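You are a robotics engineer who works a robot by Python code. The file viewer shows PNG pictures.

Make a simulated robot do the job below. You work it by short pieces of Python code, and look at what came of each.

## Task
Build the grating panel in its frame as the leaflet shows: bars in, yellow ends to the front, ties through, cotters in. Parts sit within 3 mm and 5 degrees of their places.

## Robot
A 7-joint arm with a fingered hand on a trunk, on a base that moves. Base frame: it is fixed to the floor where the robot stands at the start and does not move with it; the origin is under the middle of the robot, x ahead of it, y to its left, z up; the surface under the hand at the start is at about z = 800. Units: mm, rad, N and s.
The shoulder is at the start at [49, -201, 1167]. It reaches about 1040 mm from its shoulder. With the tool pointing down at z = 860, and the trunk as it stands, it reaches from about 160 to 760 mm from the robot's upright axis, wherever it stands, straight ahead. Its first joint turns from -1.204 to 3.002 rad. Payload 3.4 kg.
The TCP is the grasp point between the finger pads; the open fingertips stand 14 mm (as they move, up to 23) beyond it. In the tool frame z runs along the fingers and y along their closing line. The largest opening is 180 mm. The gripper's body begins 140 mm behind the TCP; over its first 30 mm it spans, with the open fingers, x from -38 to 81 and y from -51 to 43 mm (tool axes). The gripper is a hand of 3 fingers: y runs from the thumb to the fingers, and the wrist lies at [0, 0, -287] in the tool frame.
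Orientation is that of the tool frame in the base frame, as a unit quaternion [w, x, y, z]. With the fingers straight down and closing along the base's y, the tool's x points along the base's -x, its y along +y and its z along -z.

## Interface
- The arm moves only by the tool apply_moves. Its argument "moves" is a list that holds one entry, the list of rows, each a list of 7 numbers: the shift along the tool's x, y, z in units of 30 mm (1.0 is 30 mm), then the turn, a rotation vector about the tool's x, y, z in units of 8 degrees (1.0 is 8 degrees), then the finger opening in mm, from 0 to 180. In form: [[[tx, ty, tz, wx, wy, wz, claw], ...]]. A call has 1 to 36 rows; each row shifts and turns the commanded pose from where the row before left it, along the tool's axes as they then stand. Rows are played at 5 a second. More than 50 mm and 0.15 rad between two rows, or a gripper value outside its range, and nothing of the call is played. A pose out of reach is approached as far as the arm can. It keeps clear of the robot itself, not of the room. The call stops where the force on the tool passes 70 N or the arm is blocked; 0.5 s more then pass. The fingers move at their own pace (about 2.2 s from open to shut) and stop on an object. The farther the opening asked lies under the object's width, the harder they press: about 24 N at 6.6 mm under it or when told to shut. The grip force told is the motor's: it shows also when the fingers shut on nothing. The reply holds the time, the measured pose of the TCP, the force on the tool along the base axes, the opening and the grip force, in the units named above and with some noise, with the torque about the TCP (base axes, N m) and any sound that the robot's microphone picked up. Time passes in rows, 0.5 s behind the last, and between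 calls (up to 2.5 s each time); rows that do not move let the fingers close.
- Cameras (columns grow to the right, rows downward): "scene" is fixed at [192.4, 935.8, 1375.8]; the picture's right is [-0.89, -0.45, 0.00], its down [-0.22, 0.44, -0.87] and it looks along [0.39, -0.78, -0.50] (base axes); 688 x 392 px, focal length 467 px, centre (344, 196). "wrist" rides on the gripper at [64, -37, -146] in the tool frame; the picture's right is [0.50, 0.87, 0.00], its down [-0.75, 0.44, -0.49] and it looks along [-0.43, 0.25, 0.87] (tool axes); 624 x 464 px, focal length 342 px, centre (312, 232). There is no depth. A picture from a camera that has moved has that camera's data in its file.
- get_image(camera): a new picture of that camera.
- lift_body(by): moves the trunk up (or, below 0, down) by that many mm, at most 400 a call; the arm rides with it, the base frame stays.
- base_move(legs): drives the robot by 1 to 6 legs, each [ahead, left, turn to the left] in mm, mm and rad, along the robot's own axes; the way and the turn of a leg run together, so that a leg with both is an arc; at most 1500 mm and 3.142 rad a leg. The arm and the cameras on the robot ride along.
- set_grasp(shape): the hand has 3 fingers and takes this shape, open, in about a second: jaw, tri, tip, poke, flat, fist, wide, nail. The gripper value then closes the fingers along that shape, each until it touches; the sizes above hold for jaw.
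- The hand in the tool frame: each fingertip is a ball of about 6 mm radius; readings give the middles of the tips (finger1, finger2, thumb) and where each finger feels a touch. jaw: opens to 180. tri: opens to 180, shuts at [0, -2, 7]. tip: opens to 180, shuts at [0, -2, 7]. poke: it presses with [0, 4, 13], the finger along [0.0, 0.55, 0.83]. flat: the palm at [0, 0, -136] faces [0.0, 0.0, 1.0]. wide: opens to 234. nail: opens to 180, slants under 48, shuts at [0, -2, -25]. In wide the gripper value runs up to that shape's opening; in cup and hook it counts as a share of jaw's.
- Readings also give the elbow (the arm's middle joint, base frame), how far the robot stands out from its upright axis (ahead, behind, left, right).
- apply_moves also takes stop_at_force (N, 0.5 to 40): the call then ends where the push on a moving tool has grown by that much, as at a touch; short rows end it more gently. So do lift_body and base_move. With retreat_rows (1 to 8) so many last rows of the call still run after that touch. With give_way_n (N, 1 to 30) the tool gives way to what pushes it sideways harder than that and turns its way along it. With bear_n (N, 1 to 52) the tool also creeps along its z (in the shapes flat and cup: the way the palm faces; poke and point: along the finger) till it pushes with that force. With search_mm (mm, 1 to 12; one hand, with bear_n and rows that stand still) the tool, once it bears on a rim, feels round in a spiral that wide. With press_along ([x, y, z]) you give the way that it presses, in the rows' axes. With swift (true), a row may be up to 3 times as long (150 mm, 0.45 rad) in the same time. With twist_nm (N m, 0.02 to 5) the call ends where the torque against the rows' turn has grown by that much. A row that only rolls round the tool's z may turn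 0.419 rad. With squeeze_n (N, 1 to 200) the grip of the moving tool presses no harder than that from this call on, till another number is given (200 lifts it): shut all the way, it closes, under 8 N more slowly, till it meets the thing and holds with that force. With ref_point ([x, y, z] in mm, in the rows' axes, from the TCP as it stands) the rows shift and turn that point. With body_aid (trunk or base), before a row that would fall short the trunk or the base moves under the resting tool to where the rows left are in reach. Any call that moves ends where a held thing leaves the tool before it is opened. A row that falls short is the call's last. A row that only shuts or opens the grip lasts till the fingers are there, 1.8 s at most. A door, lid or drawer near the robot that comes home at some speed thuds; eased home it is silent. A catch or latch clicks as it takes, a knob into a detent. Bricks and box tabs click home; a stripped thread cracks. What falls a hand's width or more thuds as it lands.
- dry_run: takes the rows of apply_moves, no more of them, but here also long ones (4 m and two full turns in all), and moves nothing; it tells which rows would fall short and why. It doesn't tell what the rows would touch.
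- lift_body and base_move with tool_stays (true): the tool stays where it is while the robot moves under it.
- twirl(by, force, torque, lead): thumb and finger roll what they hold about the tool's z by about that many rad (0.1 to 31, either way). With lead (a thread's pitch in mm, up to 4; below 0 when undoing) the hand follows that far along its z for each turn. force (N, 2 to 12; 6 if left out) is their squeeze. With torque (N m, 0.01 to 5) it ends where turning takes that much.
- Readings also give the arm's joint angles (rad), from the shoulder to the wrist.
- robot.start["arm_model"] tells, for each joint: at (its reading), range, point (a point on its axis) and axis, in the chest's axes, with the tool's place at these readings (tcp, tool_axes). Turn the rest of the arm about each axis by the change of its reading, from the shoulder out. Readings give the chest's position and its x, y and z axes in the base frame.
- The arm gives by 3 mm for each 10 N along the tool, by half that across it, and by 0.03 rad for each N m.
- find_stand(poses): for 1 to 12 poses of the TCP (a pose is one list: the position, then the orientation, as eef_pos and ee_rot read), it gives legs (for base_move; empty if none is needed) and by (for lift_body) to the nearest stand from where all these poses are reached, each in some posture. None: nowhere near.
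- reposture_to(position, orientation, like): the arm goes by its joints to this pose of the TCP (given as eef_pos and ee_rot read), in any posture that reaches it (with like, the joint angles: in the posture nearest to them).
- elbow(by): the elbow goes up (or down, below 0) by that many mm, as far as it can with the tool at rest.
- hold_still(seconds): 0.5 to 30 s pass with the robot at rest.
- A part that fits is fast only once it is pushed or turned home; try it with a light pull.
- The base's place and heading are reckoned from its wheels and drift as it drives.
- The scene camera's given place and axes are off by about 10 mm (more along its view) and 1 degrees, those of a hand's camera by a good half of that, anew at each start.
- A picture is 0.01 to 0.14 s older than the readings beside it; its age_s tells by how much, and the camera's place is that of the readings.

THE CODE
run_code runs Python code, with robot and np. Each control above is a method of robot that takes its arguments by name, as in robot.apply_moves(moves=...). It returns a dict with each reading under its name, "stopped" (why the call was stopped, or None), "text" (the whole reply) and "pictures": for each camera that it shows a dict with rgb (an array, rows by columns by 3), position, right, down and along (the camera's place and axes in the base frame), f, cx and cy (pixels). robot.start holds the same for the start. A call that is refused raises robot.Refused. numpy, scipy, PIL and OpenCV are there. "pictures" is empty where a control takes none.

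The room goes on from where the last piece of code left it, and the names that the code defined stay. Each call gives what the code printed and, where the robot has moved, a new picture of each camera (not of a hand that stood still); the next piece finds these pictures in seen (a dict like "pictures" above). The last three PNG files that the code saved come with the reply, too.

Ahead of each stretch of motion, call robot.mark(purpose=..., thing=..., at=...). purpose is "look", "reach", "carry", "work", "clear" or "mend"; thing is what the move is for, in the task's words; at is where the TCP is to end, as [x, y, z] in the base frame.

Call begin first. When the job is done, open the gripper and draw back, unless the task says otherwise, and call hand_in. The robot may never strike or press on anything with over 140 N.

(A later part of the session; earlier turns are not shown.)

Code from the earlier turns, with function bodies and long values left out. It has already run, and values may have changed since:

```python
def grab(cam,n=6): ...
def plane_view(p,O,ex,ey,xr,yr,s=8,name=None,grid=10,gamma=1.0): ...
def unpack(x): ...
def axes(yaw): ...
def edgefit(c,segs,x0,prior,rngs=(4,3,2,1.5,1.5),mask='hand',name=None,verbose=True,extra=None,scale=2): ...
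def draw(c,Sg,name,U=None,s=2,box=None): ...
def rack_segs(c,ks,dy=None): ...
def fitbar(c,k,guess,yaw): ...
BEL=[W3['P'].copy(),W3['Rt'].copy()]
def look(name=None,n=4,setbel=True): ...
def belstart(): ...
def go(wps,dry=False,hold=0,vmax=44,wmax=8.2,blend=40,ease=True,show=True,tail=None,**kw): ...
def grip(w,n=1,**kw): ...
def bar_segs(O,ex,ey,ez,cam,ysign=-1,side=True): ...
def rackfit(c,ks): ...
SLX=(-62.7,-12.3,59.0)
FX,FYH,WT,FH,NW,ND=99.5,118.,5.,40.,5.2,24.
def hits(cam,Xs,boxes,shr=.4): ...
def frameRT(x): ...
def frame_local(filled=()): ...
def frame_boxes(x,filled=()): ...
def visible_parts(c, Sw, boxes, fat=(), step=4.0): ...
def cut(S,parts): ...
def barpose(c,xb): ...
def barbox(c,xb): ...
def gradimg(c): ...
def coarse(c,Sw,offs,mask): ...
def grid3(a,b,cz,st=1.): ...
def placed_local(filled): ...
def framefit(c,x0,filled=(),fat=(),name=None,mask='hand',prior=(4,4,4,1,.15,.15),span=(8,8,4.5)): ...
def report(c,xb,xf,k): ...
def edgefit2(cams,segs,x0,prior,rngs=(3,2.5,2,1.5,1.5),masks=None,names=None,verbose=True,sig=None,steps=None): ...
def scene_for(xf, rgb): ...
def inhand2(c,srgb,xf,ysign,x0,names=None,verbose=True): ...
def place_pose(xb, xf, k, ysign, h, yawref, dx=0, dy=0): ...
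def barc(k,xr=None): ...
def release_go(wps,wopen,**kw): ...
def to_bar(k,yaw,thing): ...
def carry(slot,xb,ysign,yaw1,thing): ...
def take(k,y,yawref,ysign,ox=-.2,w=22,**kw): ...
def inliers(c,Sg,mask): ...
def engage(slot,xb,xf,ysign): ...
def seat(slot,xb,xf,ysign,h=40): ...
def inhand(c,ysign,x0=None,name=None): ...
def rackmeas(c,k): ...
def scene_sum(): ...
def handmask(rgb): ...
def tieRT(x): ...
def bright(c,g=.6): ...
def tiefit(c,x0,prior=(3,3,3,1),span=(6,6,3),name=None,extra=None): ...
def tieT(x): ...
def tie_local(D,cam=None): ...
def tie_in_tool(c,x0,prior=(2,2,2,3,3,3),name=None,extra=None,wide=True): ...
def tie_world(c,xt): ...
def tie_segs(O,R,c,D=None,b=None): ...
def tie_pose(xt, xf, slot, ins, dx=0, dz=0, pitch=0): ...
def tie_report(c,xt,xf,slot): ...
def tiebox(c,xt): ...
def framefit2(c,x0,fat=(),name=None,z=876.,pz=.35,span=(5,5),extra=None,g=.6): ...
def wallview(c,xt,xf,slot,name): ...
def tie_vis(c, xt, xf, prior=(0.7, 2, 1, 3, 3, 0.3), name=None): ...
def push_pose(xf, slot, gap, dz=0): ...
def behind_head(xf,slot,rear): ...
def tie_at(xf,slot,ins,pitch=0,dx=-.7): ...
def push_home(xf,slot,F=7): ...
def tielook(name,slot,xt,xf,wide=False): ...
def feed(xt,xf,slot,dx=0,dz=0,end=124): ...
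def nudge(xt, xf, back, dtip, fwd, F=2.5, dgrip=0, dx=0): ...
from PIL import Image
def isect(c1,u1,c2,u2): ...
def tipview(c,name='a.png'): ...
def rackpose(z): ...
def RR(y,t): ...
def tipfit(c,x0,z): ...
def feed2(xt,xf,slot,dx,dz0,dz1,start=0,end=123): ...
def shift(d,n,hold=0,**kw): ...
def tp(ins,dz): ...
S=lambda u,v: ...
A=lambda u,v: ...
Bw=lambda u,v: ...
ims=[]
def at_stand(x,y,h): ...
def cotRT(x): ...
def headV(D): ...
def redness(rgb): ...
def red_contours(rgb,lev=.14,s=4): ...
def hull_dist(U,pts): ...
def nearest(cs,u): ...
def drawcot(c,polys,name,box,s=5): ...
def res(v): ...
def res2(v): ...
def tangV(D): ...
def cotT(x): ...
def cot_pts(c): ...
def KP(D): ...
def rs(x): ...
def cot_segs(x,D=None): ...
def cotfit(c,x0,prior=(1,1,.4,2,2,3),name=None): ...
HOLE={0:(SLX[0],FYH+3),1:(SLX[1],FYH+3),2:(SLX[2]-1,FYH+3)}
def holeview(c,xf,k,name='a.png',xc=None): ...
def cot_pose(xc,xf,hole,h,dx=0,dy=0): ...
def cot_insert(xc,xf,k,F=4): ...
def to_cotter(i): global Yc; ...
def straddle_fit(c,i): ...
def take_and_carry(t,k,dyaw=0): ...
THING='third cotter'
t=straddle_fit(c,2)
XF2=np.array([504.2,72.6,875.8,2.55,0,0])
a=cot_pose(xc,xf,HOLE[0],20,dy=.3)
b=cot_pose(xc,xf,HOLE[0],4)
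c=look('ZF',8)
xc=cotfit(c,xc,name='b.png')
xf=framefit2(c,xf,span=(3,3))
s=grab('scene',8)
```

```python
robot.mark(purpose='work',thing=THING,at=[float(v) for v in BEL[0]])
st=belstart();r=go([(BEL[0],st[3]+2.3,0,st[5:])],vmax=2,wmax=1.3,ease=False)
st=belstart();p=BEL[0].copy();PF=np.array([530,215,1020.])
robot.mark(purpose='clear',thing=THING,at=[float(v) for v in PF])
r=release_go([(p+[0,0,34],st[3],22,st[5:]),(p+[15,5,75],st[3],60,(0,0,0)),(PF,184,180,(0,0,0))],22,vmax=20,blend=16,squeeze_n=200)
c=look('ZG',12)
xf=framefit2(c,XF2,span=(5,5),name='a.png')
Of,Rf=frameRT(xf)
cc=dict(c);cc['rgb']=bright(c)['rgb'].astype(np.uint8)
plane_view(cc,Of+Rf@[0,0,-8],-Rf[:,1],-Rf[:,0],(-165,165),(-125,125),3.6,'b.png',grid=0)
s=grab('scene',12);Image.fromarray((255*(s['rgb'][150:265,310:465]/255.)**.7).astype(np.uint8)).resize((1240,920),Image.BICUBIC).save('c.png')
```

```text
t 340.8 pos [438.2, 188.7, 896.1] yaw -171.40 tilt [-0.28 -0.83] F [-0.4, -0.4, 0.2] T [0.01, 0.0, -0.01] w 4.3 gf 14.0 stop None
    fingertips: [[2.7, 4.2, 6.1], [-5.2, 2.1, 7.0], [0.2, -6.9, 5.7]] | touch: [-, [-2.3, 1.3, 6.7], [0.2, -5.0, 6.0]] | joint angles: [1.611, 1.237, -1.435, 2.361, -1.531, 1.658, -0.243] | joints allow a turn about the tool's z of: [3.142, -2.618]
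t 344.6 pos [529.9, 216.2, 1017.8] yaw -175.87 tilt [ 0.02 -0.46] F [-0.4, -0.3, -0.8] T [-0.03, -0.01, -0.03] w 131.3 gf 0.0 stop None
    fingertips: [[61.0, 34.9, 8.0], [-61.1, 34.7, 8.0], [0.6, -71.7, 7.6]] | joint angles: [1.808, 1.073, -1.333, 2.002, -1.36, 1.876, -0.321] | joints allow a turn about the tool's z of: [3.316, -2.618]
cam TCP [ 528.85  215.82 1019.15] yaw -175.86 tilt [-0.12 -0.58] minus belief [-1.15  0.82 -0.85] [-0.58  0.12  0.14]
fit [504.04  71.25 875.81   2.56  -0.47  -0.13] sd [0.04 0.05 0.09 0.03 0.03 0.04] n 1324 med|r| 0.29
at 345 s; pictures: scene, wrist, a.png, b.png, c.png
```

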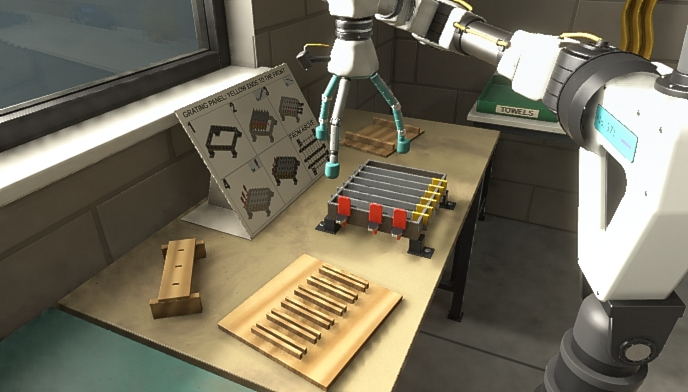

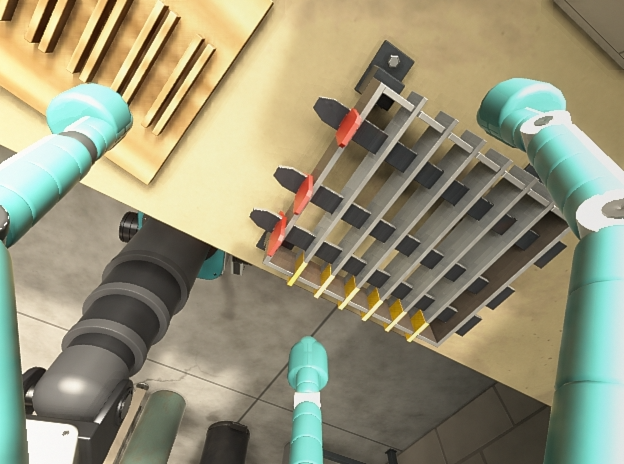

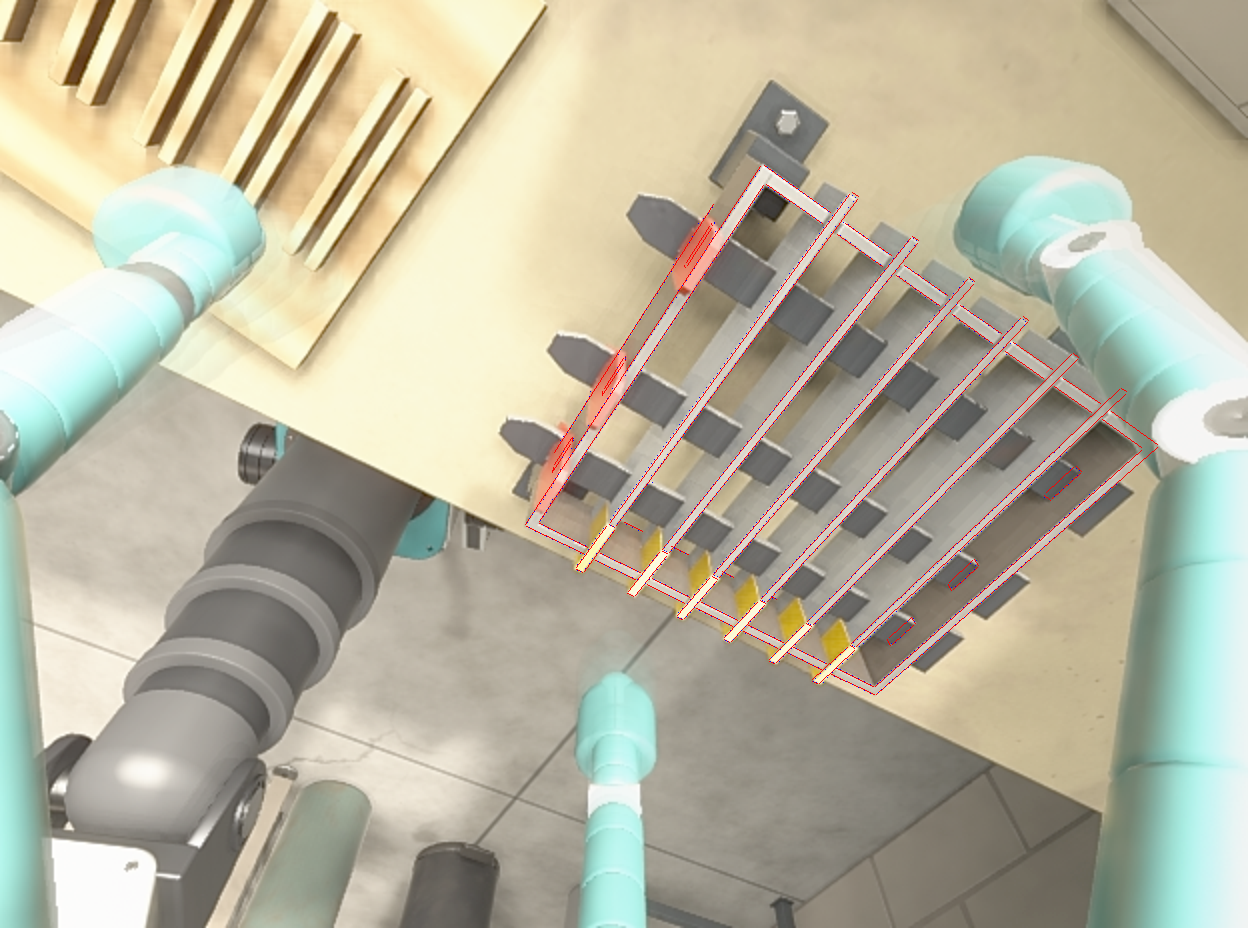

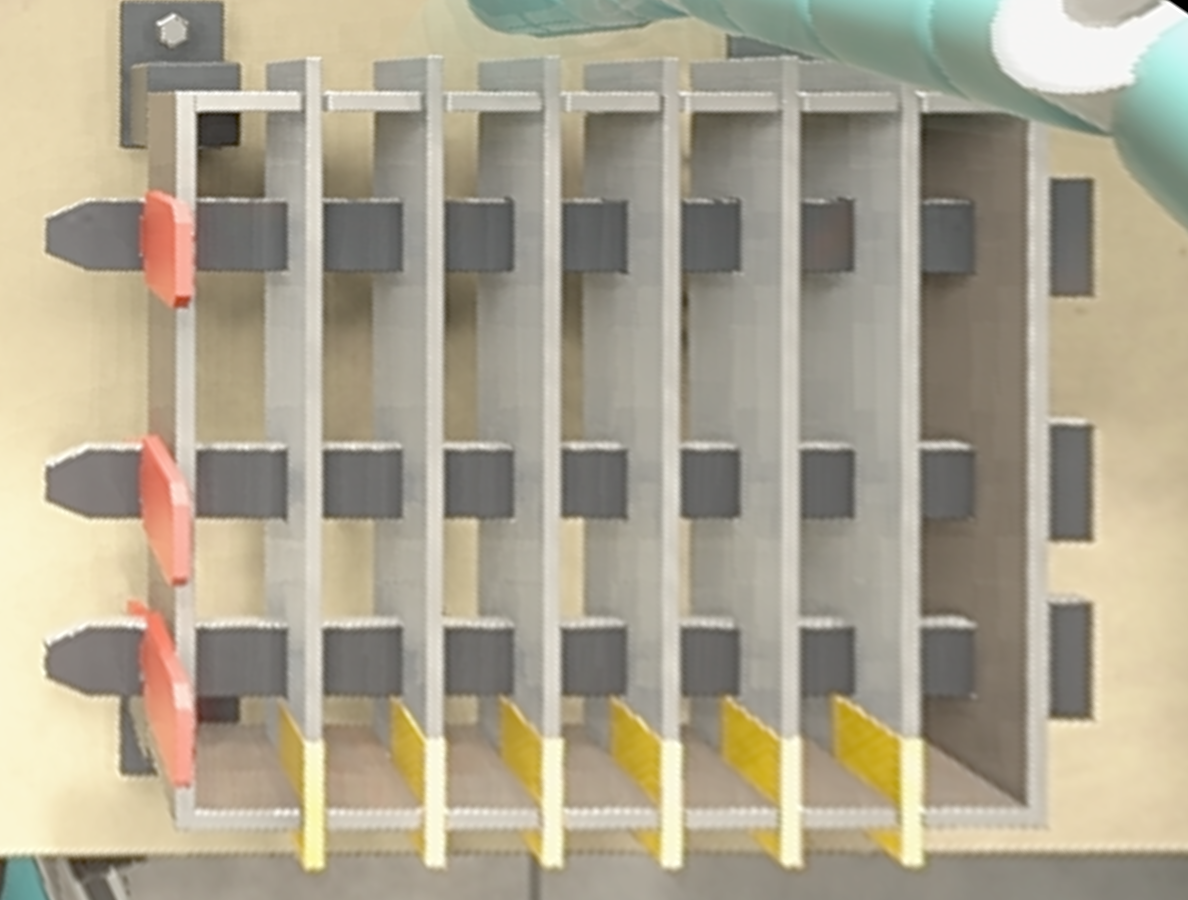

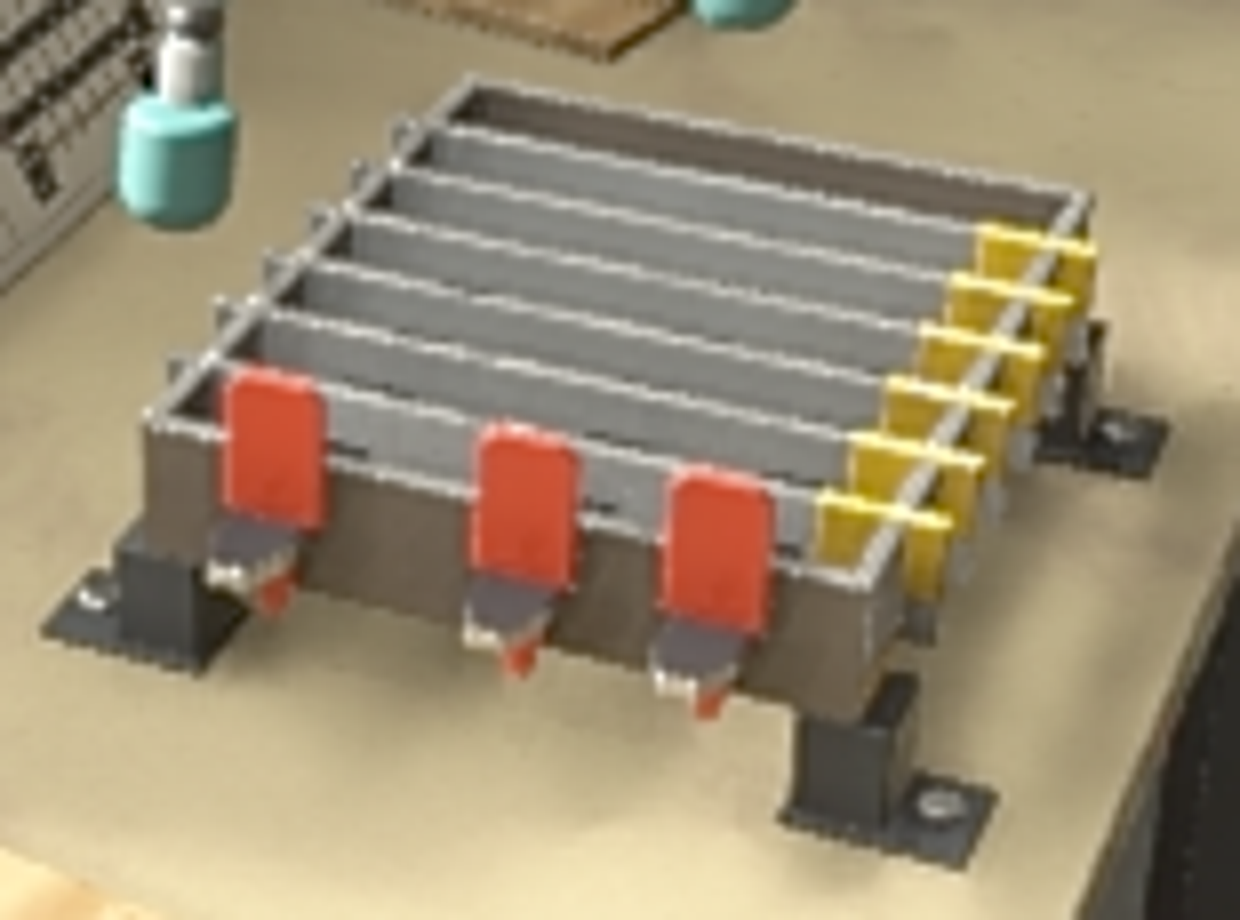

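```python
c=look('ZH',12);xf=framefit2(c,xf,span=(2,2));Of,Rf=frameRT(xf)
ims=[]
for k in (0,1,2):
    O=Of+Rf@[HOLE[k][0],HOLE[k][1],25]
    a=plane_view(c,O,Rf[:,0],-Rf[:,1],(-16,16),(-10,10),12,None,grid=4,gamma=.8)
    O=Of+Rf@[SLX[k],FYH,-16]
    b=plane_view(c,O,Rf[:,0],-Rf[:,1],(-16,16),(-40,0),12,None,grid=4,gamma=.8)
    ims.append(np.vstack([a,b]))
Image.fromarray(np.hstack(ims)).save('a.png')
print(robot.get_image(camera='wrist').get('gripper_width'))
```

```text
cam TCP [ 528.85  215.8  1019.15] yaw -175.86 tilt [-0.11 -0.58] minus belief [-0.   -0.01 -0.01] [ 0. -0.  0.]
Traceback (most recent call last):
  File "code158", line 1, in <module>
    c=look('ZH',12);xf=framefit2(c,xf,span=(2,2));Of,Rf=frameRT(xf)
                       ~~~~~~~~~^^^^^^^^^^^^^^^^^
  File "code58", line 7, in framefit2
    o,s1,s2=coarse(cb,O+Sl@R.T,grid3(span[0],span[1],0,.7),m);x0[:3]+=o;O,R=frameRT(x0)
            ~~~~~~^^^^^^^^^^^^^^^^^^^^^^^^^^^^^^^^^^^^^^^^^^^
  File "code22", line 20, in coarse
    sc=np.array(sc);i=np.argmax(sc);return offs[i],sc[i],sc[np.linalg.norm(offs-offs[i],axis=1)>3.5].max()
                                                         ~~~~~~~~~~~~~~~~~~~~~~~~~~~~~~~~~~~~~~~~~~~~~~~^^
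ValueError: zero-size array to reduction operation maximum which has no identity
at 345 s; pictures: none, as the robot has not moved
```

```python
xf=framefit2(c,xf,span=(5,5));Of,Rf=frameRT(xf)
ims=[]
for k in (0,1,2):
    O=Of+Rf@[HOLE[k][0],HOLE[k][1],25]
    a=plane_view(c,O,Rf[:,0],-Rf[:,1],(-16,16),(-10,10),12,None,grid=4,gamma=.8)
    O=Of+Rf@[SLX[k],FYH,-16]
    b=plane_view(c,O,Rf[:,0],-Rf[:,1],(-16,16),(-40,0),12,None,grid=4,gamma=.8)
    ims.append(np.vstack([a,b]))
Image.fromarray(np.hstack(ims)).save('a.png')
```

```text
fit [504.03  71.22 875.79   2.55  -0.47  -0.13] sd [0.04 0.05 0.09 0.03 0.03 0.04] n 1335 med|r| 0.29
at 345 s; pictures: a.png
```

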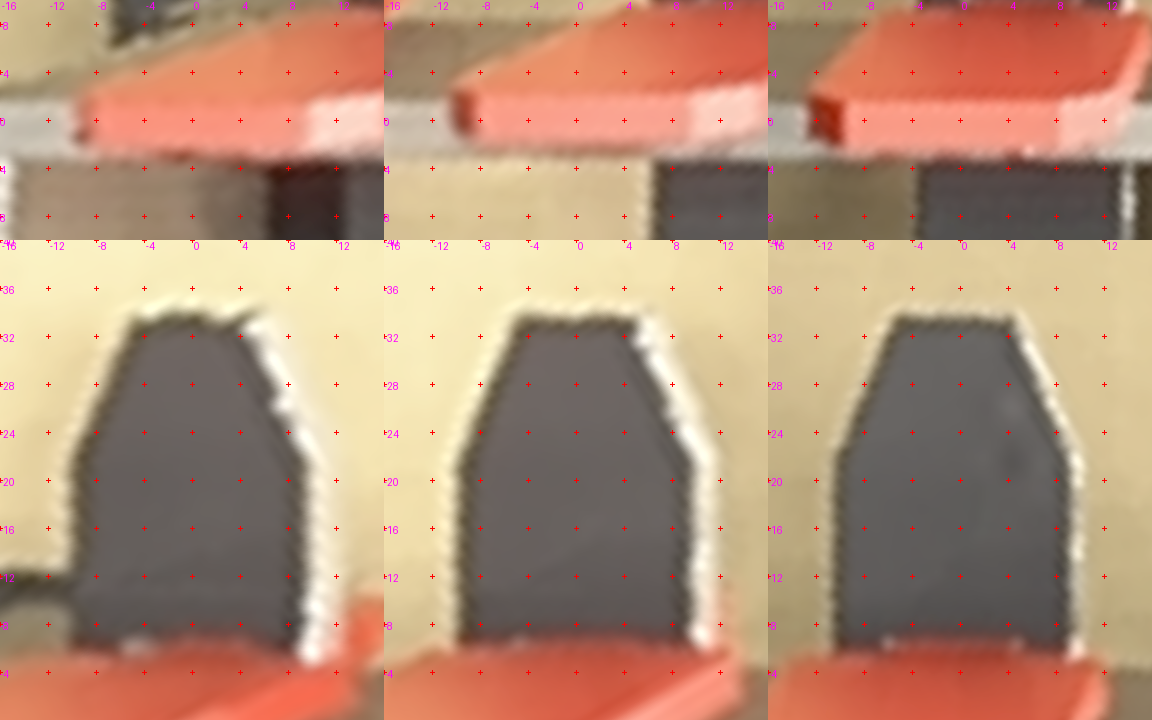

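Request:
hand_in()

```text
Handed in.
```

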